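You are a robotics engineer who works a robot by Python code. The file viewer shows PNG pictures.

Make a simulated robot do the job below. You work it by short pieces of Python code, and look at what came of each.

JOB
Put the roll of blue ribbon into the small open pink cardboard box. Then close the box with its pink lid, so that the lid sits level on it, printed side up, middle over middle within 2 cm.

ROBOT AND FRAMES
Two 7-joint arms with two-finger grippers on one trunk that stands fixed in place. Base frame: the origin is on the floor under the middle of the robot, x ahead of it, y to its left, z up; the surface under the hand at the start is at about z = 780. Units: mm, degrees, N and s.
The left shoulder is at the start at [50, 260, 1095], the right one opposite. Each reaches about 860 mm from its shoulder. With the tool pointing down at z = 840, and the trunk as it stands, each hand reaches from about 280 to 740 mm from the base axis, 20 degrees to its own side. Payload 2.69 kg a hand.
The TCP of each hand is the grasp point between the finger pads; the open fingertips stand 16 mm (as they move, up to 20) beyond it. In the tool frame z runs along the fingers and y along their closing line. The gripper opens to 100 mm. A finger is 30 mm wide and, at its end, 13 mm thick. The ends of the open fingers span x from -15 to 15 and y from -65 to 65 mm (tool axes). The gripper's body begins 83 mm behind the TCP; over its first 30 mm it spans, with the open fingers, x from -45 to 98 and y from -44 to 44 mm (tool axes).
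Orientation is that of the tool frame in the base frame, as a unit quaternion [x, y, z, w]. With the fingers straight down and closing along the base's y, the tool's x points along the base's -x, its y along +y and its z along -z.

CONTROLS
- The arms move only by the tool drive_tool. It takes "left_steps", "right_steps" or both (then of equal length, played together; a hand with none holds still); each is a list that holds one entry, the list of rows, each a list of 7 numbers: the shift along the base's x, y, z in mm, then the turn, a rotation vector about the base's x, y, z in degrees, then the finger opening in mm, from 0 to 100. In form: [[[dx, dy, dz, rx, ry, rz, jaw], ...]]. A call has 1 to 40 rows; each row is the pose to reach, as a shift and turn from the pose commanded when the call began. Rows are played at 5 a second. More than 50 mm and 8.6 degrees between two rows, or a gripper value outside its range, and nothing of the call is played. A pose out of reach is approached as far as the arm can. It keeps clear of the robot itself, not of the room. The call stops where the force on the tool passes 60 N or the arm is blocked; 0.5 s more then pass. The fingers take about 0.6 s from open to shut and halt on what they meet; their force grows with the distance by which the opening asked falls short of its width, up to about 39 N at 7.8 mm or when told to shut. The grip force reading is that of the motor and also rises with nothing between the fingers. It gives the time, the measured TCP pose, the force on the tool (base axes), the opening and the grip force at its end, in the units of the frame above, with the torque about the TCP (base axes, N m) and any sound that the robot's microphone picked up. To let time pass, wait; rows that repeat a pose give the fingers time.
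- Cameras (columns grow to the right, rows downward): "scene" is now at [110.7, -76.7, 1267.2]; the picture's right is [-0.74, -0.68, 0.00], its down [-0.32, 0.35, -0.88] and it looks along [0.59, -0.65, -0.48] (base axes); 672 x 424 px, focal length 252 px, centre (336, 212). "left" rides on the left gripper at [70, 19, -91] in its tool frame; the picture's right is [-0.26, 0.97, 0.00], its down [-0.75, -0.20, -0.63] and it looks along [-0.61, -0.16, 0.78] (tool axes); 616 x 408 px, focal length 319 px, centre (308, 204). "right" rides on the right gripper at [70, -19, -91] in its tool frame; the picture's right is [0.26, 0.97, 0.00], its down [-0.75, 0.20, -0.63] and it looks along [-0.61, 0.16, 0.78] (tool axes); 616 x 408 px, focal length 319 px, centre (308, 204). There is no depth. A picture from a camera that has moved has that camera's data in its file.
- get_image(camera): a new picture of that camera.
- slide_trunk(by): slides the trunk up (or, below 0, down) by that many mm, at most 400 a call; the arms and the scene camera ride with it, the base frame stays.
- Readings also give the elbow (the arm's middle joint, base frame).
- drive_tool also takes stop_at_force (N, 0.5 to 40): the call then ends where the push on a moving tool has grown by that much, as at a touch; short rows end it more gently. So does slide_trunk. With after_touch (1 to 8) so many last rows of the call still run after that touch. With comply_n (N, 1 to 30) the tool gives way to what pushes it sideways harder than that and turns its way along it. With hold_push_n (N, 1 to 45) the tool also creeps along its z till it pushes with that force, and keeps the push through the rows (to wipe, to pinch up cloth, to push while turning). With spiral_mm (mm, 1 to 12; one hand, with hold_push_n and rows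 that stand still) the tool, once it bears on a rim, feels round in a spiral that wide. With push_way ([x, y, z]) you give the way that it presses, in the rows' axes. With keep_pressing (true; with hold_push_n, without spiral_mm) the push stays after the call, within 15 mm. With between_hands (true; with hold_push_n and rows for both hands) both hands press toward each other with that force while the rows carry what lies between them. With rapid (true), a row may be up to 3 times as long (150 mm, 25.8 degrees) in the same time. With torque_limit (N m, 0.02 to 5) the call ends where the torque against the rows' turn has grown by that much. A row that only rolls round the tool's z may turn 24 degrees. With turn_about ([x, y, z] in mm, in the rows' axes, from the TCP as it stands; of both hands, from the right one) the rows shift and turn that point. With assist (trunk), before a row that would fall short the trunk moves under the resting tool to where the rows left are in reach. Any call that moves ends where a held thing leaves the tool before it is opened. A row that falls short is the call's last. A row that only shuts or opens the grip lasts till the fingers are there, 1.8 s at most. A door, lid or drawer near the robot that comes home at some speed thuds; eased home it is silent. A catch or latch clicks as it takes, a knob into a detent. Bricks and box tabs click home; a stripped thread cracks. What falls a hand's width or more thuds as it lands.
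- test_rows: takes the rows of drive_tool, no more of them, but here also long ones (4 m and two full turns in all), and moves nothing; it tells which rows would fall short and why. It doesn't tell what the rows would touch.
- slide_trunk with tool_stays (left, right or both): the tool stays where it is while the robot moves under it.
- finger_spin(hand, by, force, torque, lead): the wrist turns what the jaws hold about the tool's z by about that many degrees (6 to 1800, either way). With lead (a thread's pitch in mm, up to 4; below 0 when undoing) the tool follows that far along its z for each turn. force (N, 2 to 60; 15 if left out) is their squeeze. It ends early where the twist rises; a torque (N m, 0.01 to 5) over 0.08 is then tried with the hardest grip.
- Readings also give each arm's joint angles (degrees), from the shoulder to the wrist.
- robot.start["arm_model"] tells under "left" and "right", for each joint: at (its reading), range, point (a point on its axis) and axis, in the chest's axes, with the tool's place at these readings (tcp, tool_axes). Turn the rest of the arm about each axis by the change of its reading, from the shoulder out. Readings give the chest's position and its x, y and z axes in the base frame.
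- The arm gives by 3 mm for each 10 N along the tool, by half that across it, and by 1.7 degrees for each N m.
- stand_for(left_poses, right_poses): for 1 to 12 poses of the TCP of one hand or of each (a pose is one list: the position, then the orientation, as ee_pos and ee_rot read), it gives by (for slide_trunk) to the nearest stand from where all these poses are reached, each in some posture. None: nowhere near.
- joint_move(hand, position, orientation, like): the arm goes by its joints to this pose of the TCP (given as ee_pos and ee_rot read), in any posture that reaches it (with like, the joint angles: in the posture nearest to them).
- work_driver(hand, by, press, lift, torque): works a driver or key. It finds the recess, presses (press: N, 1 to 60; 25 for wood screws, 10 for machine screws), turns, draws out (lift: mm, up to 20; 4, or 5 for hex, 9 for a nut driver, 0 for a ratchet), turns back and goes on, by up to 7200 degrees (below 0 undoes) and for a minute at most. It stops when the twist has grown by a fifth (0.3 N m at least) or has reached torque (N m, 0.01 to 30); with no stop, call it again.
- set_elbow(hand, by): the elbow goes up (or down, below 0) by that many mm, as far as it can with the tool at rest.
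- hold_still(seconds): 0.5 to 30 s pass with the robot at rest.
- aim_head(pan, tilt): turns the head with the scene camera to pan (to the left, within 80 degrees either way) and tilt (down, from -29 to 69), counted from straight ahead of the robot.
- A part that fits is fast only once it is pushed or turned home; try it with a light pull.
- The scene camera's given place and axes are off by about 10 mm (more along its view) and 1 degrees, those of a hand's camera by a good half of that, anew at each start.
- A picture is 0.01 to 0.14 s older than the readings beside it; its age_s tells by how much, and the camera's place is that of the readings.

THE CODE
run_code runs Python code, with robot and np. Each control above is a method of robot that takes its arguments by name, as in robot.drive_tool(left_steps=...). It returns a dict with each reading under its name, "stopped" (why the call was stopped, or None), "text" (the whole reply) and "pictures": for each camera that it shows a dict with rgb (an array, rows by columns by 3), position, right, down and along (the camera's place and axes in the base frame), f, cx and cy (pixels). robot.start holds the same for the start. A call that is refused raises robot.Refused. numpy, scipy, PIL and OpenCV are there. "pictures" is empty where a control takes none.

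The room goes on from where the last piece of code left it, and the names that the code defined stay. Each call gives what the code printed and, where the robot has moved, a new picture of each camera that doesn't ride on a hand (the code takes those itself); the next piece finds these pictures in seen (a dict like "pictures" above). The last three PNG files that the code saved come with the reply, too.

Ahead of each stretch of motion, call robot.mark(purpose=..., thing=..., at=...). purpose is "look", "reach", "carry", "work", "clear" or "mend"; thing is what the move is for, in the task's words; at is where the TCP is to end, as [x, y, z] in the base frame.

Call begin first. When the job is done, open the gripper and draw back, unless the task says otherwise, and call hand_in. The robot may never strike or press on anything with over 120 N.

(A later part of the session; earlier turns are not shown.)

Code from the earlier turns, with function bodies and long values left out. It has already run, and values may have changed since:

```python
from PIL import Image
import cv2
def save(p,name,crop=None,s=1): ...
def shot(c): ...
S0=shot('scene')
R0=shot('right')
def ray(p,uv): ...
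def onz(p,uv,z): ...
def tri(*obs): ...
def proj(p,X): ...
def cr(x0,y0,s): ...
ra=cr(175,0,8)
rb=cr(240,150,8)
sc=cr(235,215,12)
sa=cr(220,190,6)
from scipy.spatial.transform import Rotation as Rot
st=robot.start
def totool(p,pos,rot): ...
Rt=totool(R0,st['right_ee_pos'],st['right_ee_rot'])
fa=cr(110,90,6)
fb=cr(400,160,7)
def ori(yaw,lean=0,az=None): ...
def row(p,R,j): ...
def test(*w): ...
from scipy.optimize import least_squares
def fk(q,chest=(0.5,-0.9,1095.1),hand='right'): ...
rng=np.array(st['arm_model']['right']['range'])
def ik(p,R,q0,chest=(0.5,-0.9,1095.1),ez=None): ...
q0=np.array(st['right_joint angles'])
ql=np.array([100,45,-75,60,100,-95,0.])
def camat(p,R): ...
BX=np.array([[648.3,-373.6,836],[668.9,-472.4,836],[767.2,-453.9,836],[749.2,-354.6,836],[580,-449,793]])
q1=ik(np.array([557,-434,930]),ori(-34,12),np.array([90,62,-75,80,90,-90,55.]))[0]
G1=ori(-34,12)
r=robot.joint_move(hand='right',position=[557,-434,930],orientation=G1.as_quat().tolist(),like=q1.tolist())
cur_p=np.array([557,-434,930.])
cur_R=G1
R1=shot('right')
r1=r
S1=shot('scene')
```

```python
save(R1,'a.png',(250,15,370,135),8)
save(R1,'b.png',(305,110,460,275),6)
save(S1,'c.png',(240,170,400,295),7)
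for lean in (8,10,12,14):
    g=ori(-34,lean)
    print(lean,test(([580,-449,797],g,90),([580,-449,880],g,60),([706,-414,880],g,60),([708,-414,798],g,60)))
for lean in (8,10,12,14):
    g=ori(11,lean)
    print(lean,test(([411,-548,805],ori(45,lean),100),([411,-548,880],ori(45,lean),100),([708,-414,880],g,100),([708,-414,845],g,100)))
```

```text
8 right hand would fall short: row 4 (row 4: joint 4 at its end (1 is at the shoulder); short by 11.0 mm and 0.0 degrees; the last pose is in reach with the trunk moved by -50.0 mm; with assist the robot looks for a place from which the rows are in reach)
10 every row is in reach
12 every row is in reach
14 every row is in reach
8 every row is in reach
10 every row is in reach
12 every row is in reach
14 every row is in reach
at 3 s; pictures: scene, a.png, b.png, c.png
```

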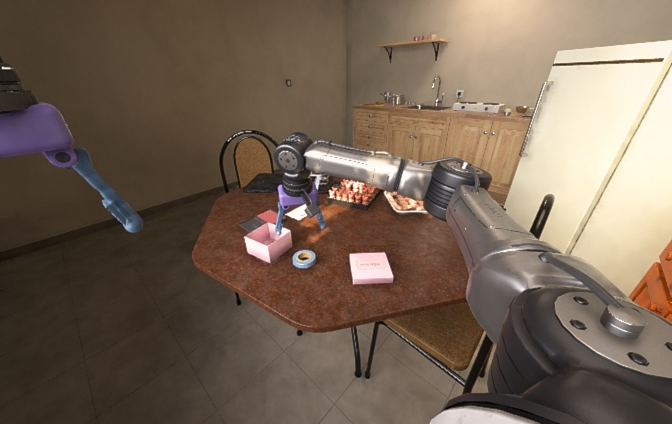

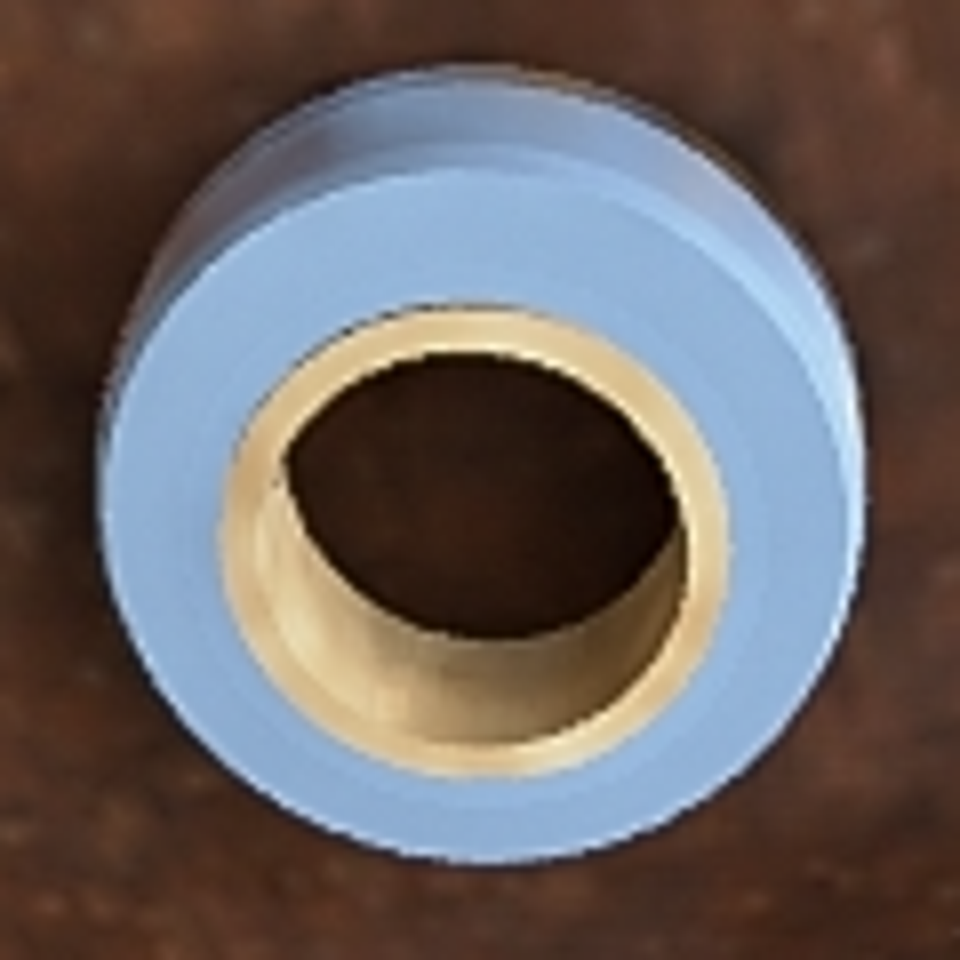

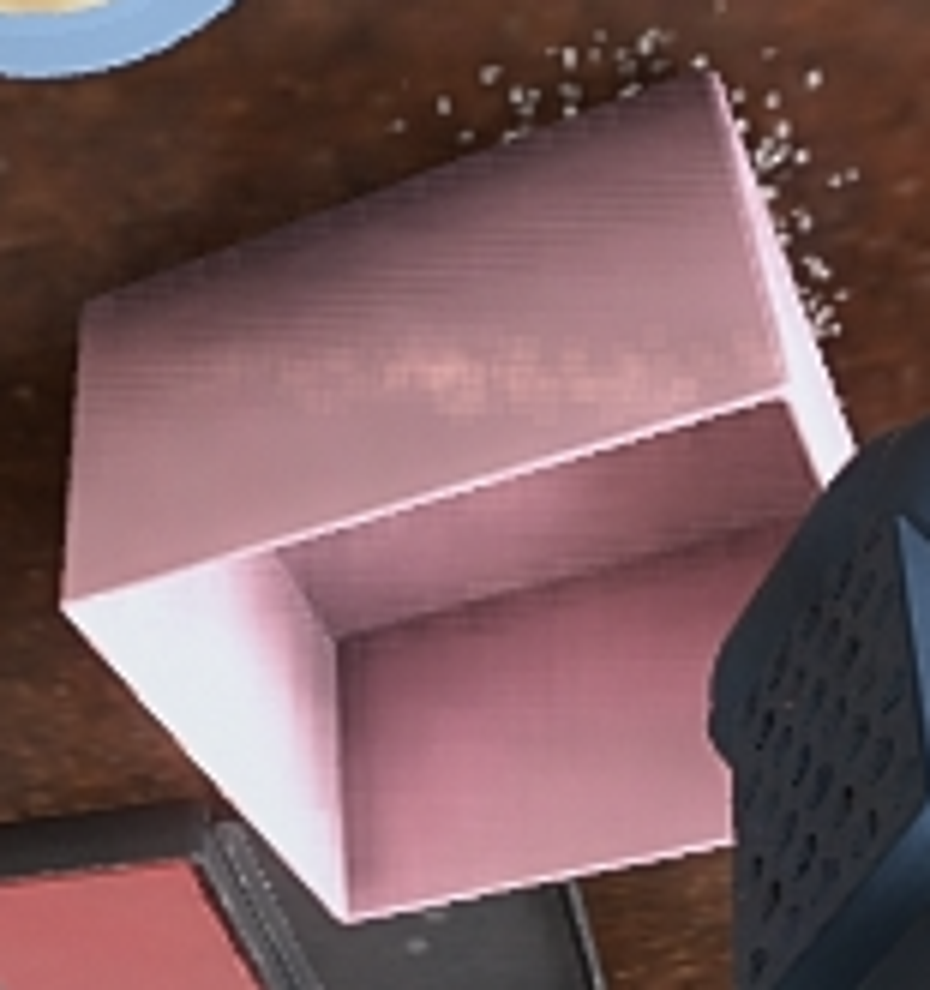

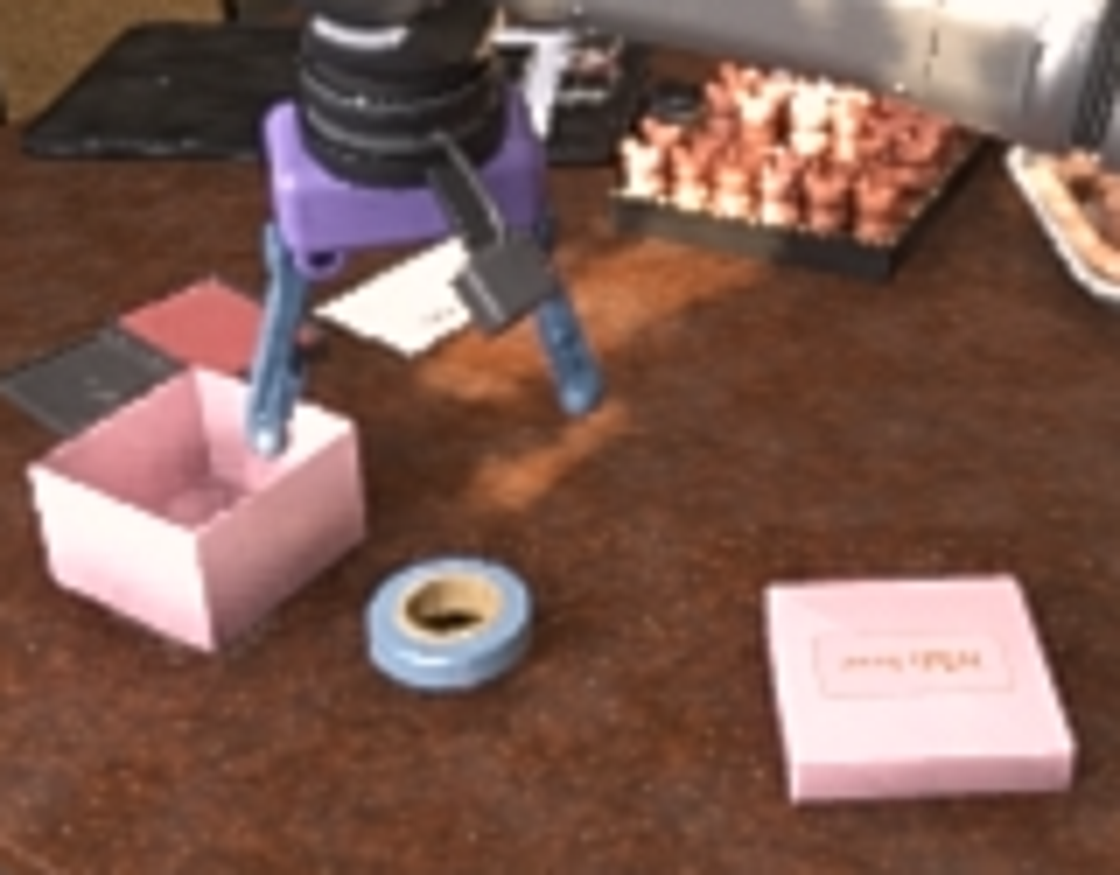

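```python
def rect(p,z,x0,x1,y0,y1,s=1.0):
    xs=np.arange(x0,x1,1/s);ys=np.arange(y0,y1,1/s)
    Y,X=np.meshgrid(ys,xs)
    uv=proj(p,np.stack([X,Y,np.full_like(X,z)],-1))-0.5
    return cv2.remap(p['rgb'],uv[...,0].astype('f4'),uv[...,1].astype('f4'),cv2.INTER_CUBIC)
def tablemask(im):
    f=cv2.GaussianBlur(im,(0,0),1).astype(float)
    return (f[...,0]>f[...,2]*1.25+3)&(f[...,2]<85)&(f[...,0]>30)
def tmatch(A,B,z,ext,half=20,step=30,sr=12,th=0.6):
    a=rect(A,z,*ext);b=rect(B,z,*ext);ma=tablemask(a);mb=tablemask(b)
    def hp(i):
        g=np.log(i.astype('f4').sum(-1)+20);return cv2.GaussianBlur(g,(0,0),1.3)-cv2.GaussianBlur(g,(0,0),7)
    ga,gb=hp(a),hp(b);out=[]
    for i in range(half+sr,a.shape[0]-half-sr,step):
        for j in range(half+sr,a.shape[1]-half-sr,step):
            sl=np.s_[i-half-3:i+half+4,j-half-3:j+half+4]
            if ma[sl].mean()<0.97 or mb[sl].mean()<0.97: continue
            c=cv2.matchTemplate(gb[i-half-sr:i+half+sr+1,j-half-sr:j+half+sr+1],ga[i-half:i+half+1,j-half:j+half+1],cv2.TM_CCOEFF_NORMED)
            u,v=np.unravel_index(c.argmax(),c.shape)
            if c.max()<th or min(u,v)==0 or max(u,v)==2*sr: continue
            du=0.5*(c[u-1,v]-c[u+1,v])/(c[u-1,v]+c[u+1,v]-2*c[u,v]);dv=0.5*(c[u,v-1]-c[u,v+1])/(c[u,v-1]+c[u,v+1]-2*c[u,v])
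            Xa=np.array([ext[0]+i,ext[2]+j,z]);Xb=Xa+[u+du-sr,v+dv-sr,0]
            out.append((proj(A,Xa),proj(B,Xb),Xa[:2],(Xb-Xa)[:2],c.max()))
    return out
M01=tmatch(R0,R1,777,(480,900,-800,-220))
for m in M01: print(m[2],m[3],round(float(m[4]),2))
Image.fromarray(np.hstack([rect(R0,777,480,900,-800,-220),rect(R1,777,480,900,-800,-220)])).save('a.png')
```

```text
[ 542 -588] [ 6.1 -2.6] 0.9
[ 542 -558] [ 6.3 -2.6] 0.94
[ 542 -528] [ 6.2 -2.8] 0.96
[ 572 -528] [ 6.5 -2.8] 0.96
[ 602 -768] [7.2 0.1] 0.97
[ 602 -528] [ 6.7 -2.6] 0.96
[ 602 -378] [ 6.4 -2.3] 0.95
[ 602 -348] [ 6.4 -2.1] 0.96
[ 632 -768] [7.1 0.4] 0.96
[ 632 -558] [ 7.4 -2.1] 0.96
[ 632 -528] [ 7.1 -2.4] 0.95
[ 632 -378] [ 7.  -2.3] 0.87
[ 632 -348] [ 7.  -2.1] 0.95
[ 632 -318] [ 6.7 -1.6] 0.96
[ 632 -288] [ 6.8 -1.4] 0.95
[ 662 -768] [6.8 0.3] 0.84
[ 662 -588] [ 7.4 -2.1] 0.94
[ 662 -558] [ 6.9 -2.4] 0.95
[ 662 -528] [ 7.2 -2.4] 0.95
[ 662 -498] [ 6.9 -3.2] 0.79
[ 662 -318] [ 7.3 -1.6] 0.95
[ 662 -288] [ 7.2 -1.2] 0.97
[ 692 -588] [ 7.4 -1.9] 0.94
[ 692 -558] [ 7.3 -2.2] 0.96
[ 692 -528] [ 7.4 -2.3] 0.97
[ 692 -318] [ 7.8 -1.4] 0.96
[ 692 -288] [ 7.8 -1.1] 0.97
[ 722 -588] [ 7.5 -1.9] 0.97
[ 722 -558] [ 7.7 -1.9] 0.98
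[ 722 -528] [ 7.7 -2.5] 0.81
[ 722 -288] [ 8.2 -0.9] 0.97
[ 722 -258] [ 8.3 -0.9] 0.95
[ 752 -588] [ 7.7 -1.6] 0.96
[ 752 -558] [ 7.8 -1.8] 0.96
[ 752 -528] [ 8.  -2.4] 0.81
[ 752 -288] [ 8.7 -0.8] 0.96
[ 752 -258] [ 8.8 -0.5] 0.95
[ 782 -558] [ 8.  -1.8] 0.95
[ 782 -528] [ 8.1 -2.1] 0.92
[ 782 -288] [ 9.1 -0.7] 0.89
[ 782 -258] [ 9.3 -0.4] 0.94
[ 812 -288] [ 9.6 -0. ] 0.62
[ 812 -258] [ 9.8 -0.3] 0.93
[ 842 -258] [10.3 -0.2] 0.91
at 3 s; pictures: a.png
```

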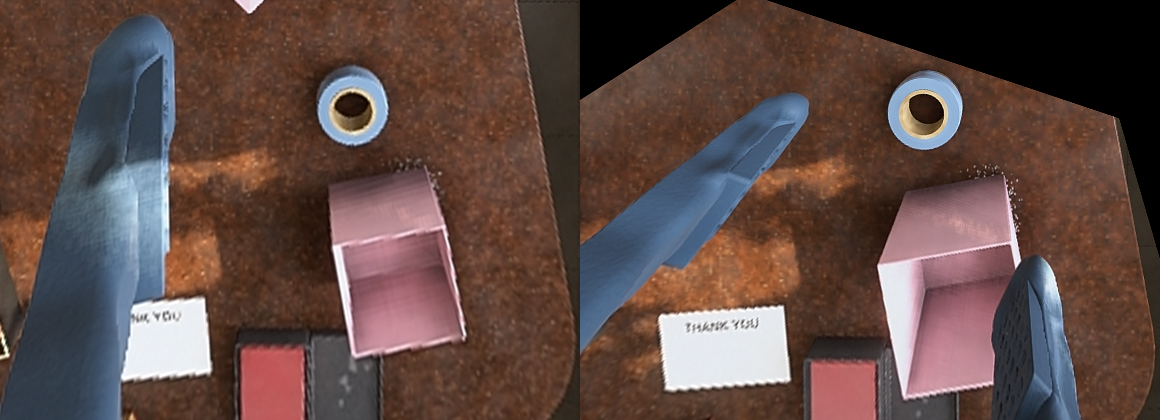

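```python
np.set_printoptions(precision=2,suppress=True,linewidth=160)
V={'R0':(R0,Rot.from_quat(st['right_ee_rot']),np.array(st['right_ee_pos'])),'R1':(R1,Rot.from_quat(r1['right_ee_rot']),np.array(r1['right_ee_pos']))}
def pert(p,dt,dr,fs=0,k1=0):
    q=dict(p);M=Rot.from_rotvec(np.radians(dr)).as_matrix();q['position']=p['position']+dt
    for k in('right','down','along'): q[k]=M@p[k]
    q['f']=p['f']*(1+fs);q['k1']=k1;return q
def proj(p,X):
    d=np.array(X,float)-p['position'];z=d@p['along'];x=(d@p['right'])/z;y=(d@p['down'])/z
    s=1+p.get('k1',0)*np.minimum(x*x+y*y,3)
    return np.stack([p['cx']+p['f']*x*s,p['cy']+p['f']*y*s],-1)
def ray(p,uv):
    uv=np.array(uv,float);xd=(uv[...,0]-p['cx'])/p['f'];yd=(uv[...,1]-p['cy'])/p['f'];x,y=xd,yd
    for _ in range(6):
        s=1+p.get('k1',0)*(x*x+y*y);x,y=xd/s,yd/s
    d=p['along']+np.multiply.outer(x,p['right'])+np.multiply.outer(y,p['down'])
    return np.array(p['position'],float),d/np.linalg.norm(d,axis=-1,keepdims=True)
def onz(p,uv,z):
    o,d=ray(p,uv); return o+d*((z-o[2])/d[...,2])[...,None]
def corner(b,sx,sy,z):
    c,s=np.cos(np.radians(b[2])),np.sin(np.radians(b[2]));x,y=sx*b[3]/2,sy*b[4]/2
    return np.array([b[0]+c*x-s*y,b[1]+s*x+c*y,z])
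r1a=cr(250,15,8);r1b=cr(305,110,6)
OB=[('R0','box',-1,1,1,rb(647,706)),('R0','box',-1,-1,1,rb(198,678)),('R0','box',1,-1,1,rb(202,967)),('R0','box',1,1,1,rb(606,992)),('R0','box',-1,1,0,rb(638,523)),('R0','box',-1,-1,0,rb(230,502)),
('S0','box',-1,1,1,sc(395,380)),('S0','box',-1,-1,1,sc(668,184)),('S0','box',1,-1,1,sc(398,90)),('S0','box',1,1,1,sc(106,262)),('S0','box',-1,1,0,sc(425,583)),('S0','box',-1,-1,0,sc(687,378)),('S0','box',1,1,0,sc(152,460)),
('R1','box',-1,1,1,r1b(792,383)),('R1','box',-1,-1,1,r1b(60,604)),('R1','box',1,-1,1,r1b(345,924)),('R1','box',-1,1,0,r1b(715,68)),('R1','box',-1,-1,0,r1b(82,305)),
('R0','lid',-1,-1,1,ra(103,455)),('R0','lid',-1,1,1,ra(630,76)),('R0','lid',1,1,1,ra(997,692)),('R0','lid',1,-1,1,ra(510,982)),('R0','lid',-1,1,0,ra(648,58)),('R0','lid',1,1,0,ra(1000,652)),
('S0','lid',-1,-1,1,sa(992,373)),('S0','lid',-1,1,1,sa(1042,525)),('S0','lid',1,1,1,sa(800,533)),('S0','lid',1,-1,1,sa(777,383)),('S0','lid',-1,1,0,sa(1036,557)),('S0','lid',1,1,0,sa(799,568))]
CORE={'R1':[r1a(219,535),r1a(731,550),r1a(470,305),r1a(480,778)],'R0':[rb(290,277),rb(499,280),rb(393,195),rb(396,367)]}
TM=[('R0','R1',np.array([m[0] for m in M01 if m[4]>.88]),np.array([m[1] for m in M01 if m[4]>.88]))]
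PAD=[((1,1,0),fb(385,250)),((1,1,1),fb(424,577)),((-1,1,1),fb(200,857)),((1,-1,0),fa(427,255)),((1,-1,1),fa(420,562)),((-1,-1,1),fa(422,880))]
EXTRA=lambda P,C:[]
def fit(verbose=True):
    P0=dict(mt=np.zeros(3),mr=np.zeros(3),intr=np.zeros(2),st=np.zeros(3),sr=np.zeros(3),sintr=np.zeros(2),tz=np.array([777.]),box=np.array([708,-413,11,101,101,61.]),lid=np.array([411,-548,45,106,106,20.]),roll=np.array([580,-449,22,18.]),pad=np.array([10,51,7,44,-18.]))
    for k in V: P0['n'+k]=np.zeros(6)
    keys=list(P0);idx=np.cumsum([0]+[len(P0[k]) for k in keys])
    un=lambda x:{k:x[idx[i]:idx[i+1]] for i,k in enumerate(keys)}
    def cams(P):
        C={k:pert(p,R.apply(P['mt'])+P['n'+k][:3],R.apply(P['mr'])+P['n'+k][3:],*P['intr']) for k,(p,R,_) in V.items()}
        C['S0']=pert(S0,P['st'],P['sr'],*P['sintr']);C['T']=pert(Rt,P['mt'],P['mr'],*P['intr']);return C
    def f(x):
        P=un(x);C=cams(P);tz=P['tz'][0]
        r=[P['mt']/4,P['mr']/0.5,P['st']/8,P['sr']/0.8,P['intr']/[.01,.02],P['sintr']/[.01,.02],[(tz-780)/8]]
        for k in V: r.append(P['n'+k]/[.4,.4,.4,.08,.08,.08])
        for v,o,sx,sy,t,uv in OB: r.append((proj(C[v],corner(P[o],sx,sy,tz+t*P[o][5]))-uv)/0.4)
        for v,uv in CORE.items(): r.append((np.linalg.norm(onz(C[v],uv,tz+P['roll'][3])[:,:2]-P['roll'][:2],axis=1)-P['roll'][2])/0.4)
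        for a,b,ua,ub in TM: r.append(((proj(C[a],onz(C[b],ub,tz))-ua)/0.2).ravel())
        pd=P['pad']
        for (sx,sy,b),uv in PAD: r.append((proj(C['T'],[sx*pd[0],sy*pd[1+2*b],pd[2+2*b]])-uv)/1.0)
        r.append([(pd[1]+(pd[3]-pd[1])*(0-pd[2])/(pd[4]-pd[2])-50)/2.0])
        r+=EXTRA(P,C)
        return np.concatenate(r)
    s=least_squares(f,np.concatenate([P0[k] for k in keys]),loss='soft_l1',x_scale='jac')
    P=un(s.x);sd=un(np.sqrt(np.diag(np.linalg.inv(s.jac.T@s.jac))))
    if verbose:
        print('rms',np.sqrt((s.fun**2).mean()))
        for k in keys: print(k,P[k]*(100 if 'intr' in k else 1),'+-',sd[k]*(100 if 'intr' in k else 1))
    return P,cams(P)
PP,C=fit()
tz=PP['tz'][0]
for n,uvs in [('outer',[r1a(98,520),r1a(865,520),r1a(490,866)]),('inner',[r1a(689,550),r1a(470,353),r1a(480,745)])]:
    print(n,np.linalg.norm(onz(C['R1'],uvs,tz+PP['roll'][3])[:,:2]-PP['roll'][:2],axis=1))
```

```text
rms 0.4328506571485603
mt [ 0.16 -1.3  -0.97] +- [2.16 0.98 3.02]
mr [ 0.55 -0.6   0.17] +- [0.11 0.1  0.19]
intr [ 0.05 -0.06] +- [0.35 0.36]
st [-6.38 -6.78  3.23] +- [6.35 6.18 5.79]
sr [ 0.18 -0.68 -0.07] +- [0.39 0.35 0.35]
sintr [-0.2   0.36] +- [0.86 1.91]
tz [779.86] +- [3.68]
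box [ 711.14 -421.07   10.59  100.68   99.84   61.09] +- [2.08 1.18 0.28 0.93 0.6  0.55]
lid [ 413.2  -555.56   45.1   106.77  107.02   19.92] +- [2.21 0.65 0.26 0.61 0.77 1.15]
roll [ 583.57 -456.47   22.79   17.91] +- [2.09 0.81 0.2  1.06]
pad [ 10.67  51.51   5.86  43.39 -20.9 ] +- [0.41 1.73 5.09 1.44 4.37]
nR0 [ 0.08  0.    0.06 -0.03  0.01 -0.01] +- [0.4  0.39 0.39 0.08 0.07 0.06]
nR1 [-0.07  0.01 -0.07  0.02 -0.04 -0.  ] +- [0.39 0.39 0.39 0.07 0.07 0.06]
outer [33.56 34.44 32.88]
inner [19.1  18.82 19.01]
at 3 s; pictures: none, as the robot has not moved
```

```python
T=C['T']
for uv in [(262,280),(243,345),(228,420),(215,480),(200,540),(182,605),(150,655),(110,720),(60,795)]:
    o,d=ray(T,(uv[0]/2,uv[1]/2));print(uv,o+d*(7-o[0])/d[0])
im=cv2.resize(R1['rgb'],None,fx=2,fy=2,interpolation=cv2.INTER_CUBIC)
sp=np.random.randn(3000,3);sp/=np.linalg.norm(sp,axis=1,keepdims=True)
for sy in(1,-1):
    pts=np.vstack([sp*6.5+[sx*8.5,sy*58.5,9.5] for sx in(1,-1)])
    h=cv2.convexHull((proj(T,pts)*2).astype(np.int32));cv2.polylines(im,[h],True,(255,255,0),1)
Image.fromarray(im).save('a.png')
save(S0,'b.png',(0,90,160,245),6)
```

```text
(262, 280) [  7.   -65.6    0.41]
(243, 345) [  7.   -61.01 -16.7 ]
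(228, 420) [  7.   -56.21 -31.71]
(215, 480) [  7.   -53.22 -41.39]
(200, 540) [  7.   -50.89 -49.54]
(182, 605) [  7.   -48.91 -57.03]
(150, 655) [  7.   -49.   -62.22]
(110, 720) [  7.   -49.   -68.02]
(60, 795) [  7.   -49.25 -73.72]
at 3 s; pictures: a.png, b.png
```

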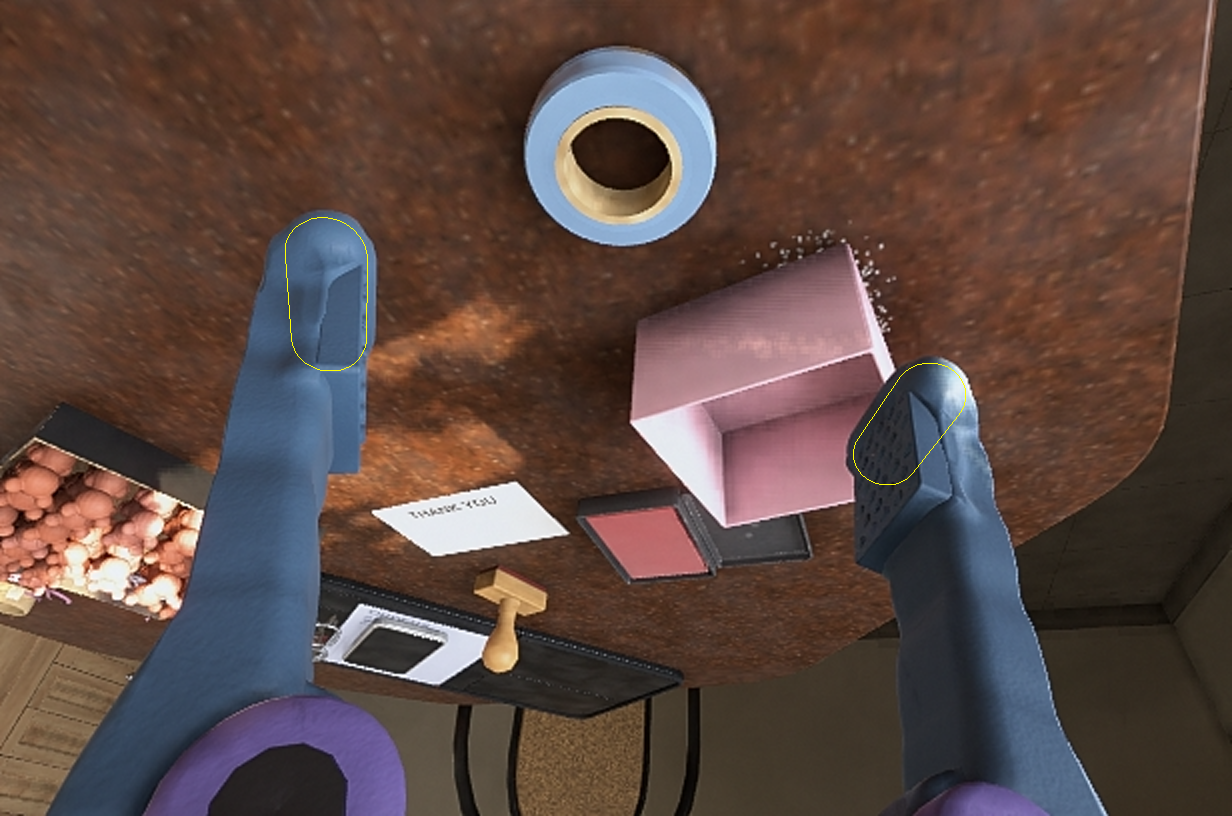

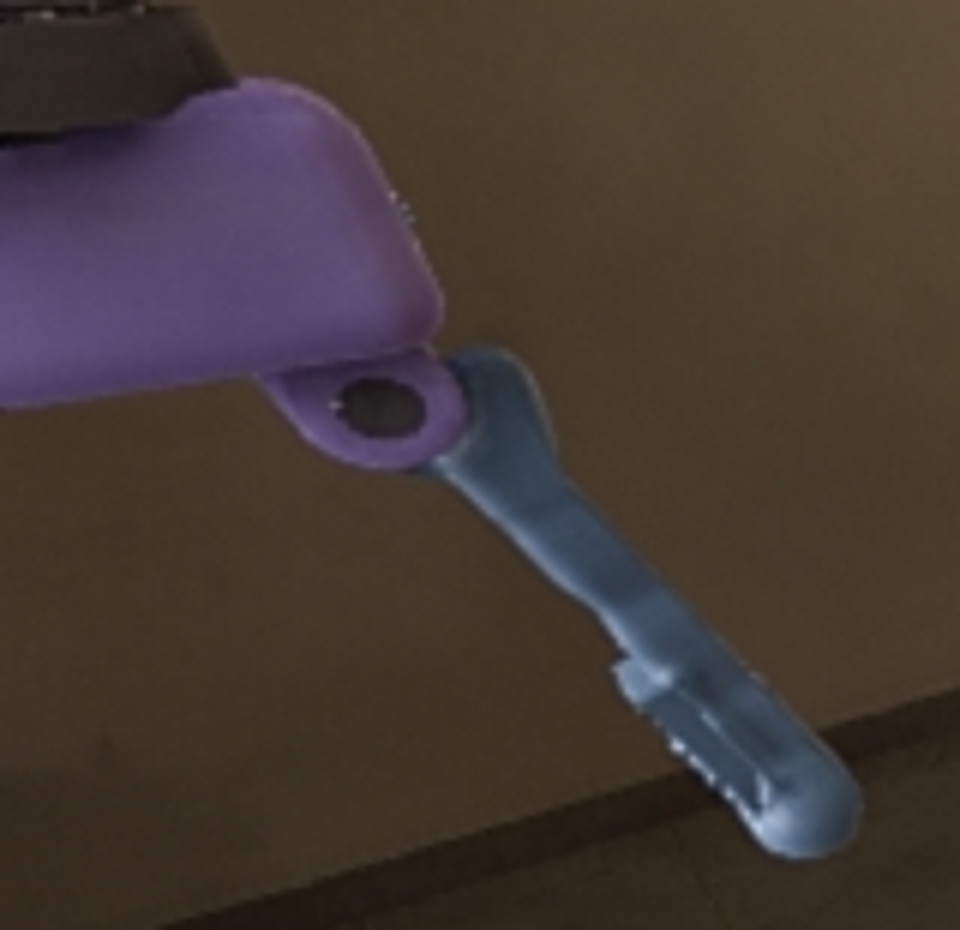

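```python
from scipy.spatial.transform import Slerp
from scipy.ndimage import gaussian_filter1d
cur_j=100.
def brief(r):
    print({k.replace('right_',''):r[k] for k in r if k.startswith('right') or k in('stopped','time_s','chest position') or 'sound' in k})
def drive(w,**kw):
    global cur_p,cur_R,cur_j,last
    r=robot.drive_tool(right_steps=[[row(*x) for x in w]],**kw);last=r
    if r['stopped'] or kw.get('hold_push_n') or kw.get('comply_n'):
        cur_p=np.array(r['right_ee_pos'],float);cur_R=w[-1][1];cur_j=w[-1][2];print(r['text'])
    else:
        cur_p=np.array(w[-1][0],float);cur_R=w[-1][1];cur_j=w[-1][2];brief(r)
        ex=[l for l in r['text'].split('\n') if not l.startswith(('left_','right_','time_s','trunk t','chest','head'))]
        if ex: print(ex)
    return r
def path(wps,v=180,blend=15,wv=35):
    ps=np.array([cur_p]+[w[0] for w in wps],float);Rs=Rot.concatenate([cur_R]+[w[1] for w in wps]);js=[cur_j]+[w[2] for w in wps]
    seg=[max(np.linalg.norm(ps[i+1]-ps[i]),np.degrees((Rs[i+1]*Rs[i].inv()).magnitude())*v/wv,1e-2) for i in range(len(wps))]
    s=np.r_[0,np.cumsum(seg)];N=600;u=np.linspace(0,s[-1],N)
    D=np.stack([np.interp(u,s,ps[:,k]) for k in range(3)],1)
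    E=np.vstack([2*D[0]-D[:0:-1],D,2*D[-1]-D[-2::-1]])
    D=gaussian_filter1d(E,min(blend/s[-1]*N,N/5),axis=0)[N-1:2*N-1]
    n=max(2,int(np.ceil(s[-1]/(v*0.2)+2)))
    k=np.arange(n);w=np.minimum(1,np.minimum(k+1,n-k)/3);t=np.minimum(np.cumsum(w)/w.sum(),1)*s[-1]
    sl=Slerp(s,Rs)
    return [(np.array([np.interp(x,u,D[:,k]) for k in range(3)]),sl(x),float(np.interp(x,s,js))) for x in t]
def view(name):
    p=shot('right');V_[name]=(p,Rot.from_quat(last['right_ee_rot']),np.array(last['right_ee_pos']));return p
V_=dict(V)
G=ori(-34.4,10.5)
robot.mark(purpose="reach",thing="roll of blue ribbon",at=[582,-456,805])
drive(path([([581,-455,840],G,84),([582.3,-456,805],G,84)],v=160,blend=12))
R2=view('R2');save(R2,'a.png',s=2);save(shot('scene'),'b.png',(240,190,400,295),7)
```

```text
{'stopped': None, 'time_s': 5.1, 'ee_pos': [581.6, -455.3, 814.5], 'ee_rot': [0.295, 0.951, -0.038, 0.09], 'wrist_force': [-1.6, 1.1, 15.8], 'torque': [-0.64, 0.47, -0.1], 'finger_gap': 84.4, 'finger_force': 1.8, 'joint angles': [74.3, 55.6, -79.6, 75.9, 72.5, -79.8, 55.5], 'elbow': [245.7, -521.7, 1044.2], "right joints allow a turn about the tool's z of": [120.0, -220.0], 'chest position': [-0.9, 0.4, 1094.3]}
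["right joints allow a turn about the tool's z of: [120.0, -220.0]"]
at 5 s; pictures: scene, a.png, b.png
```

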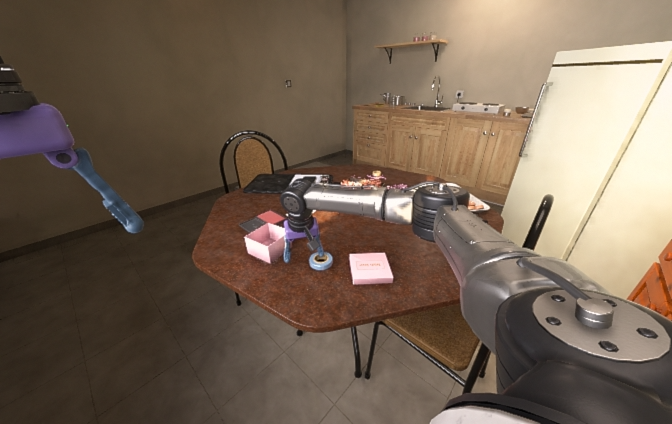

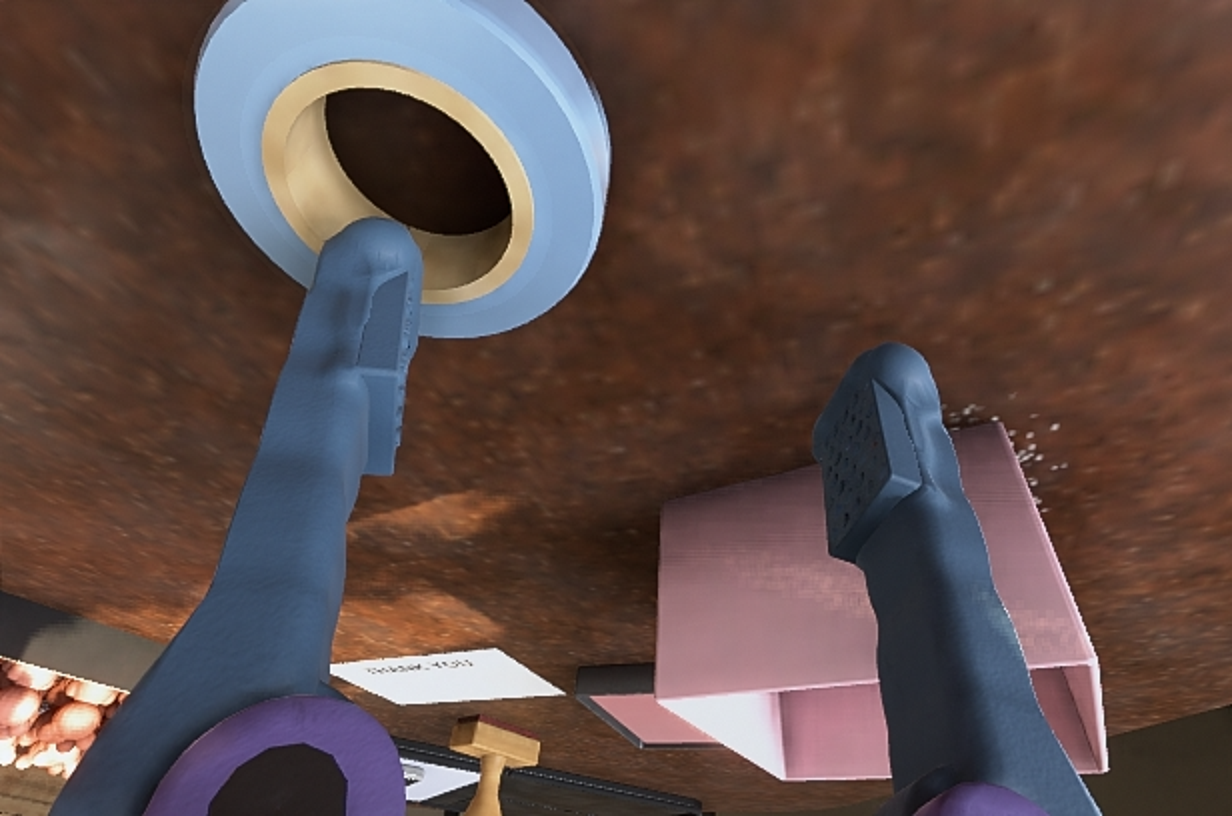

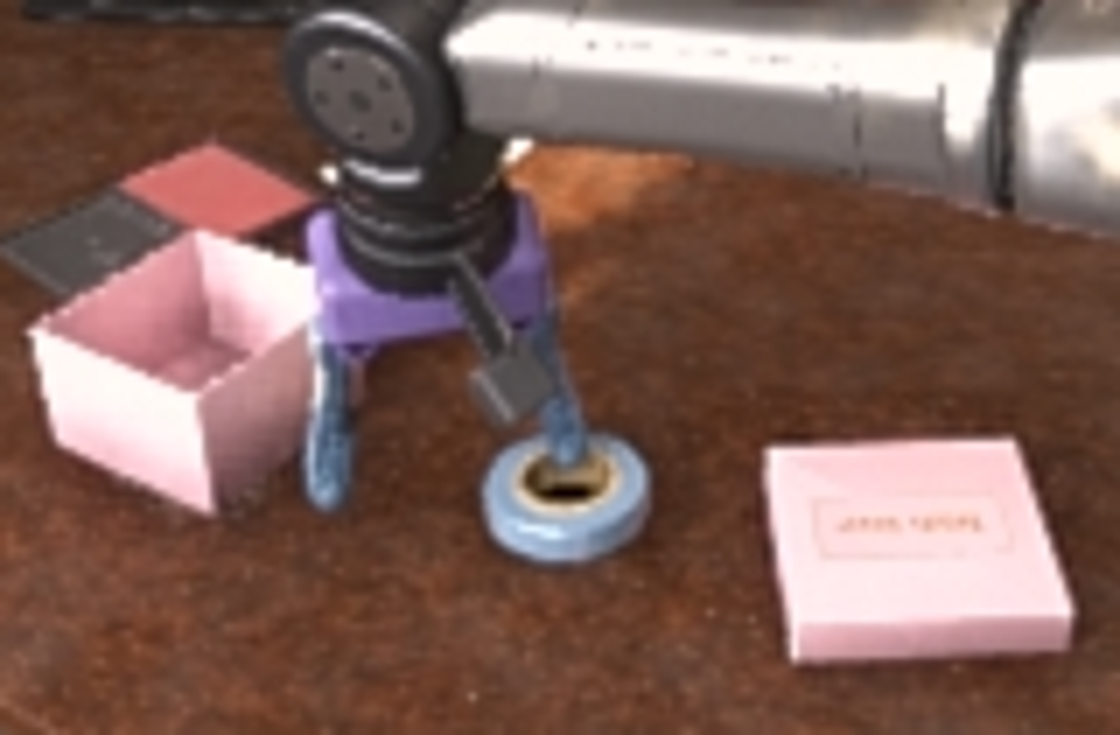

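```python
def cal(name):
    p,R,_=V_[name];return pert(p,R.apply(PP['mt']),R.apply(PP['mr']),*PP['intr'])
def circ(X):
    s=least_squares(lambda c:np.linalg.norm(X[:,:2]-c[:2],axis=1)-c[2],[*X[:,:2].mean(0),20]);return s.x,s.fun
c2=cal('R2')
print(circ(onz(c2,np.array([(262,148),(365,60),(533,215),(450,304),(292,225),(480,108)])/2,tz+18)))
print(circ(onz(c2,np.array([(195,100),(465,338),(250,240),(570,290),(602,225)])/2,tz+16)))
b=PP['box']
print([ (proj(c2,corner(b,sx,sy,tz+t*b[5]))*2).round().tolist() for sx,sy,t in[(-1,1,1),(-1,-1,1),(1,-1,1),(1,1,1),(-1,1,0),(-1,-1,0)]])
print(last['text'])
```

```text
(array([ 541.15, -485.58,   22.71]), array([-0.01, -0.01, -0.36,  0.24, -0.13,  0.27]))
(array([ 541.42, -485.91,   33.87]), array([-0.4 , -0.18,  0.5 , -0.39,  0.47]))
[[1099.0, 658.0], [656.0, 698.0], [784.0, 779.0], [1109.0, 770.0], [1003.0, 420.0], [663.0, 502.0]]
time_s: 5.1
left_ee_pos: [440.6, -49.9, 1135.7]
left_ee_rot: [0.0, 1.0, -0.001, 0.001]
left_wrist_force: [1.7, 0.1, -0.3]
left_torque: [0.03, -0.01, 0.03]
left_finger_gap: 100.0
left_finger_force: 0.0
left_joint angles: [111.7, -1.2, -74.6, 69.3, 106.2, -110.8, 76.5]
left_elbow: [354.0, 235.5, 1222.6]
right_ee_pos: [581.6, -455.3, 814.5]
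right_ee_rot: [0.295, 0.951, -0.038, 0.09]
right_wrist_force: [-1.6, 1.1, 15.8]
right_torque: [-0.64, 0.47, -0.1]
right_finger_gap: 84.4
right_finger_force: 1.8
right_joint angles: [74.3, 55.6, -79.6, 75.9, 72.5, -79.8, 55.5]
right_elbow: [245.7, -521.7, 1044.2]
right joints allow a turn about the tool's z of: [120.0, -220.0]
trunk travel left (down, up): [-153.0, 170.0]
chest position: [-0.9, 0.4, 1094.3]
chest axes: [[1.0, 0.0, 0.0015], [0.0, 1.0, -0.0014], [-0.0015, 0.0014, 1.0]]
head pan, tilt: [-47.3, 28.6]
at 5 s; pictures: none, as the robot has not moved
```

```python
robot.mark(purpose="mend",thing="roll of blue ribbon",at=[540,-485,805])
drive(path([([582,-456,838],G,86),([540,-485.2,834],G,88)],v=110,blend=6))
R3=view('R3');save(R3,'a.png',s=2)
def findroll(name,z=None):
    c=cal(name);im=c['rgb'].astype(int)
    m=((im[...,0]>140)&(im[...,1]>im[...,2]+25)&(im[...,1]>0.75*im[...,0])).astype(np.uint8)
    cs,_=cv2.findContours(m,cv2.RETR_EXTERNAL,cv2.CHAIN_APPROX_NONE)
    k=cv2.convexHull(max(cs,key=lambda x:cv2.contourArea(cv2.convexHull(x))))[:,0]+0.5
    x,f=circ(onz(c,k,tz+18 if z is None else z));return x,f.std()
print(findroll('R3'))
```

```text
{'stopped': None, 'time_s': 6.7, 'ee_pos': [540.7, -484.7, 834.6], 'ee_rot': [0.294, 0.951, -0.027, 0.087], 'wrist_force': [-0.6, -0.1, 0.7], 'torque': [-0.01, 0.03, -0.02], 'finger_gap': 87.3, 'finger_force': 0.1, 'joint angles': [75.1, 65.2, -79.5, 85.1, 75.5, -80.2, 54.9], 'elbow': [204.6, -552.5, 1059.2], "right joints allow a turn about the tool's z of": [120.0, -220.0], 'chest position': [-0.4, 0.8, 1094.0]}
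["right joints allow a turn about the tool's z of: [120.0, -220.0]"]
(array([ 541.04, -484.61,   22.42]), np.float64(0.08587713419054648))
at 7 s; pictures: scene, a.png
```

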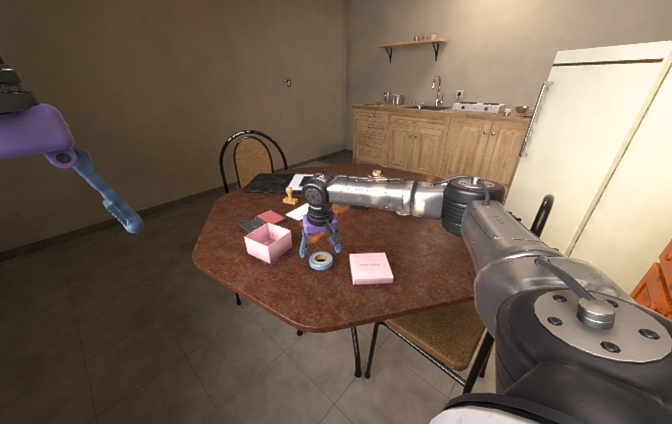

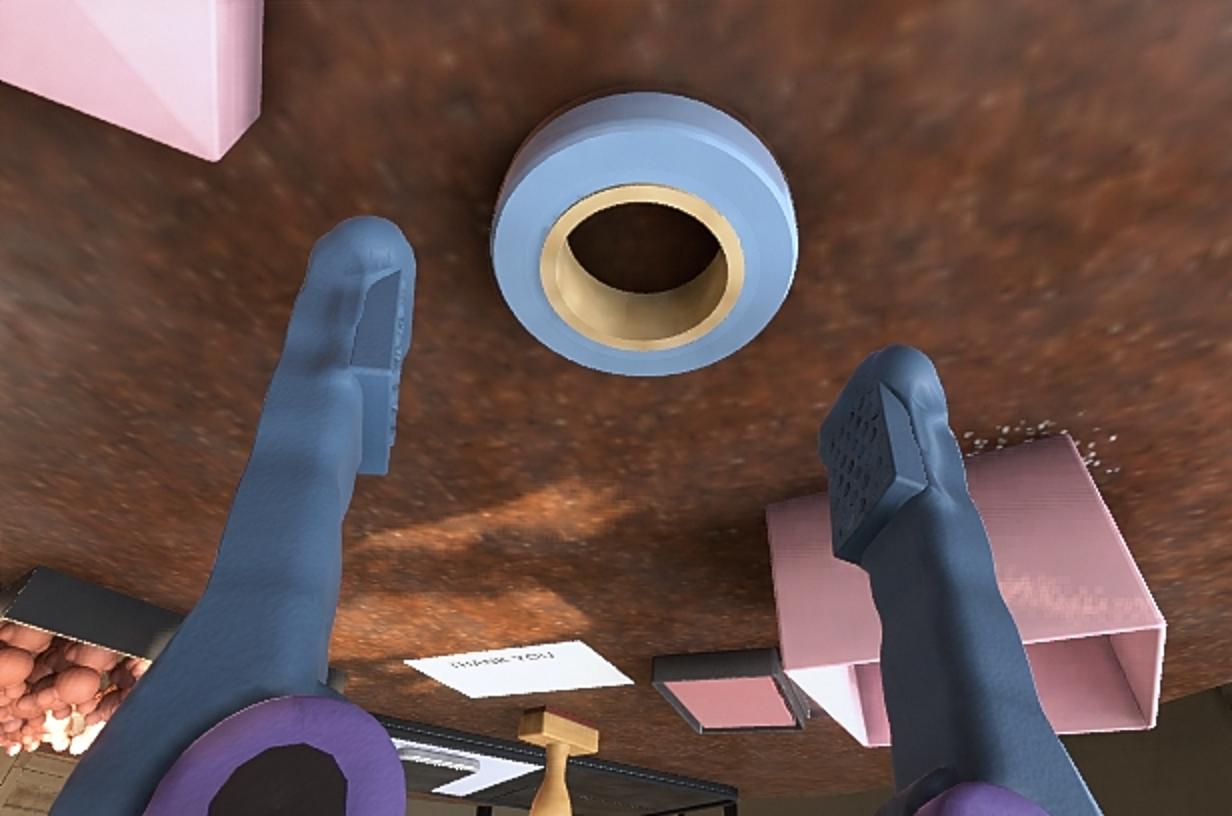

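```python
robot.mark(purpose="reach",thing="roll of blue ribbon",at=[539,-484,804])
g=np.array([539.2,-484.2,804])
drive(path([(g,G,84)],v=80)+[(g,G,84),(g,G,61),(g,G,61)])
R4=view('R4');save(R4,'a.png',s=2);print(findroll('R4'))
```

```text
{'stopped': None, 'time_s': 8.7, 'ee_pos': [540.1, -484.6, 804.3], 'ee_rot': [0.294, 0.952, -0.027, 0.086], 'wrist_force': [-0.9, -0.3, 0.1], 'mean force': [0.01, 0.0, -0.13], 'torque': [-0.02, -0.02, -0.01], 'finger_gap': 68.8, 'finger_force': 30.4, 'joint angles': [72.0, 64.5, -80.2, 84.0, 74.4, -76.7, 55.3], 'elbow': [201.5, -548.4, 1049.8], "right joints allow a turn about the tool's z of": [120.0, -220.0], 'chest position': [-0.5, 0.7, 1094.0]}
["right joints allow a turn about the tool's z of: [120.0, -220.0]"]
(array([ 540.43, -485.22,   22.31]), np.float64(0.11643974857308098))
at 9 s; pictures: scene, a.png
```

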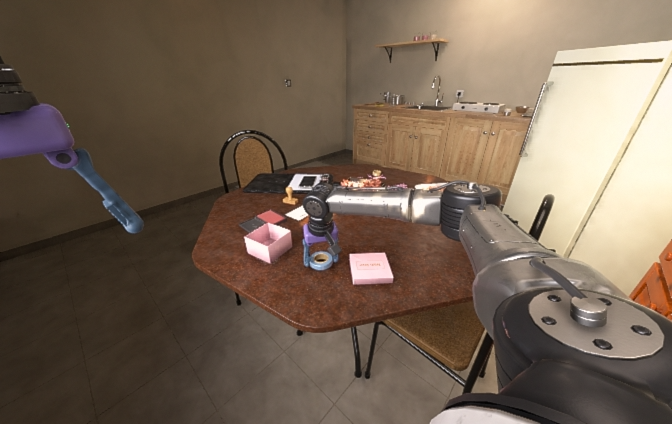

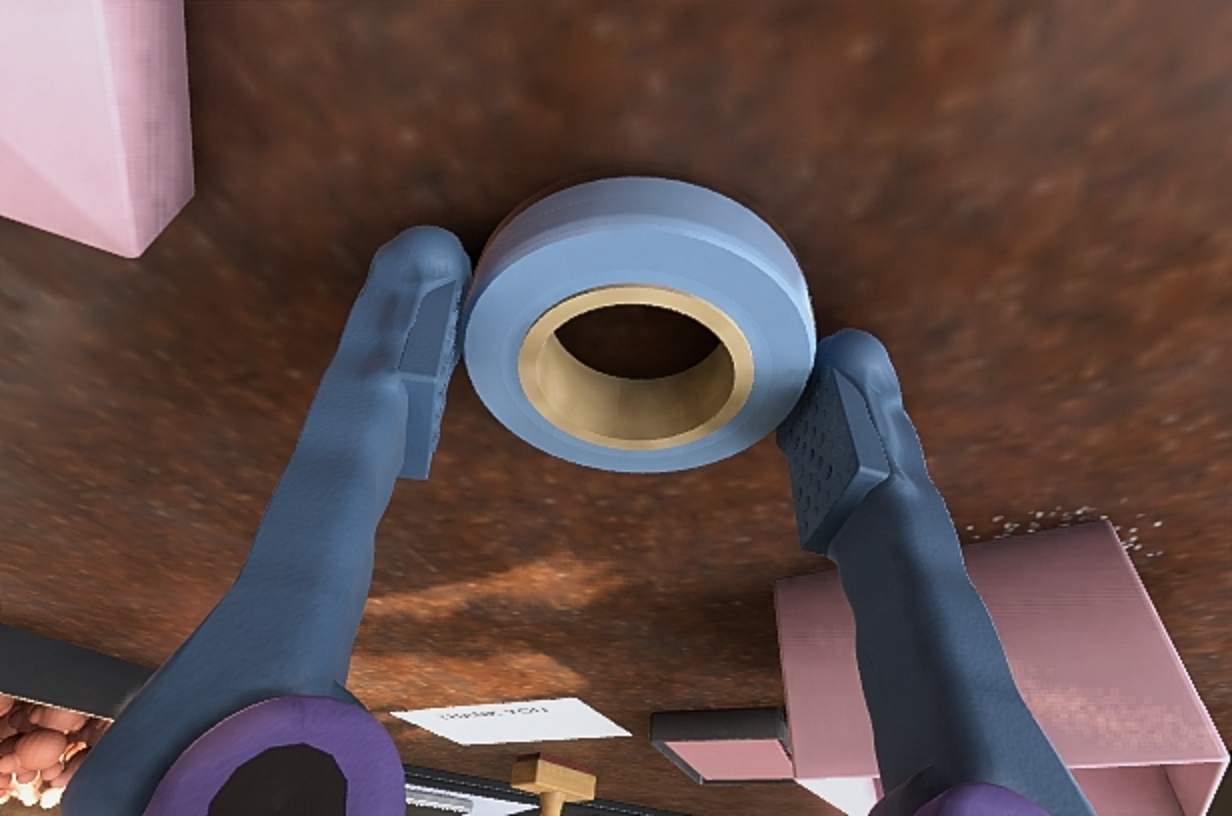

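```python
robot.mark(purpose="carry",thing="roll of blue ribbon",at=[711,-421,806])
G2=ori(-34.4,11.5)
print(test(([711,-421,880],G2,61),([712,-422,804],G2,61)))
drive(path([([545,-482,850],G,61),([610,-458,888],G2,61),([700,-425,886],G2,61),([710.5,-421,876],G2,61)],v=170,blend=12))
R5=view('R5');save(R5,'a.png',s=2);save(shot('scene'),'b.png',(220,180,380,295),7)
```

```text
every row is in reach
{'stopped': None, 'time_s': 11.0, 'ee_pos': [709.6, -419.7, 875.9], 'ee_rot': [0.295, 0.95, -0.033, 0.096], 'wrist_force': [-0.5, 0.4, -0.1], 'torque': [0.01, -0.03, 0.0], 'finger_gap': 68.8, 'finger_force': 30.4, 'joint angles': [85.7, 25.4, -78.2, 27.1, 72.3, -81.8, 36.1], 'elbow': [357.8, -387.6, 1075.7], "right joints allow a turn about the tool's z of": [130.0, -210.0], 'chest position': [-0.5, -0.1, 1094.5]}
["right joints allow a turn about the tool's z of: [130.0, -210.0]"]
at 11 s; pictures: scene, a.png, b.png
```

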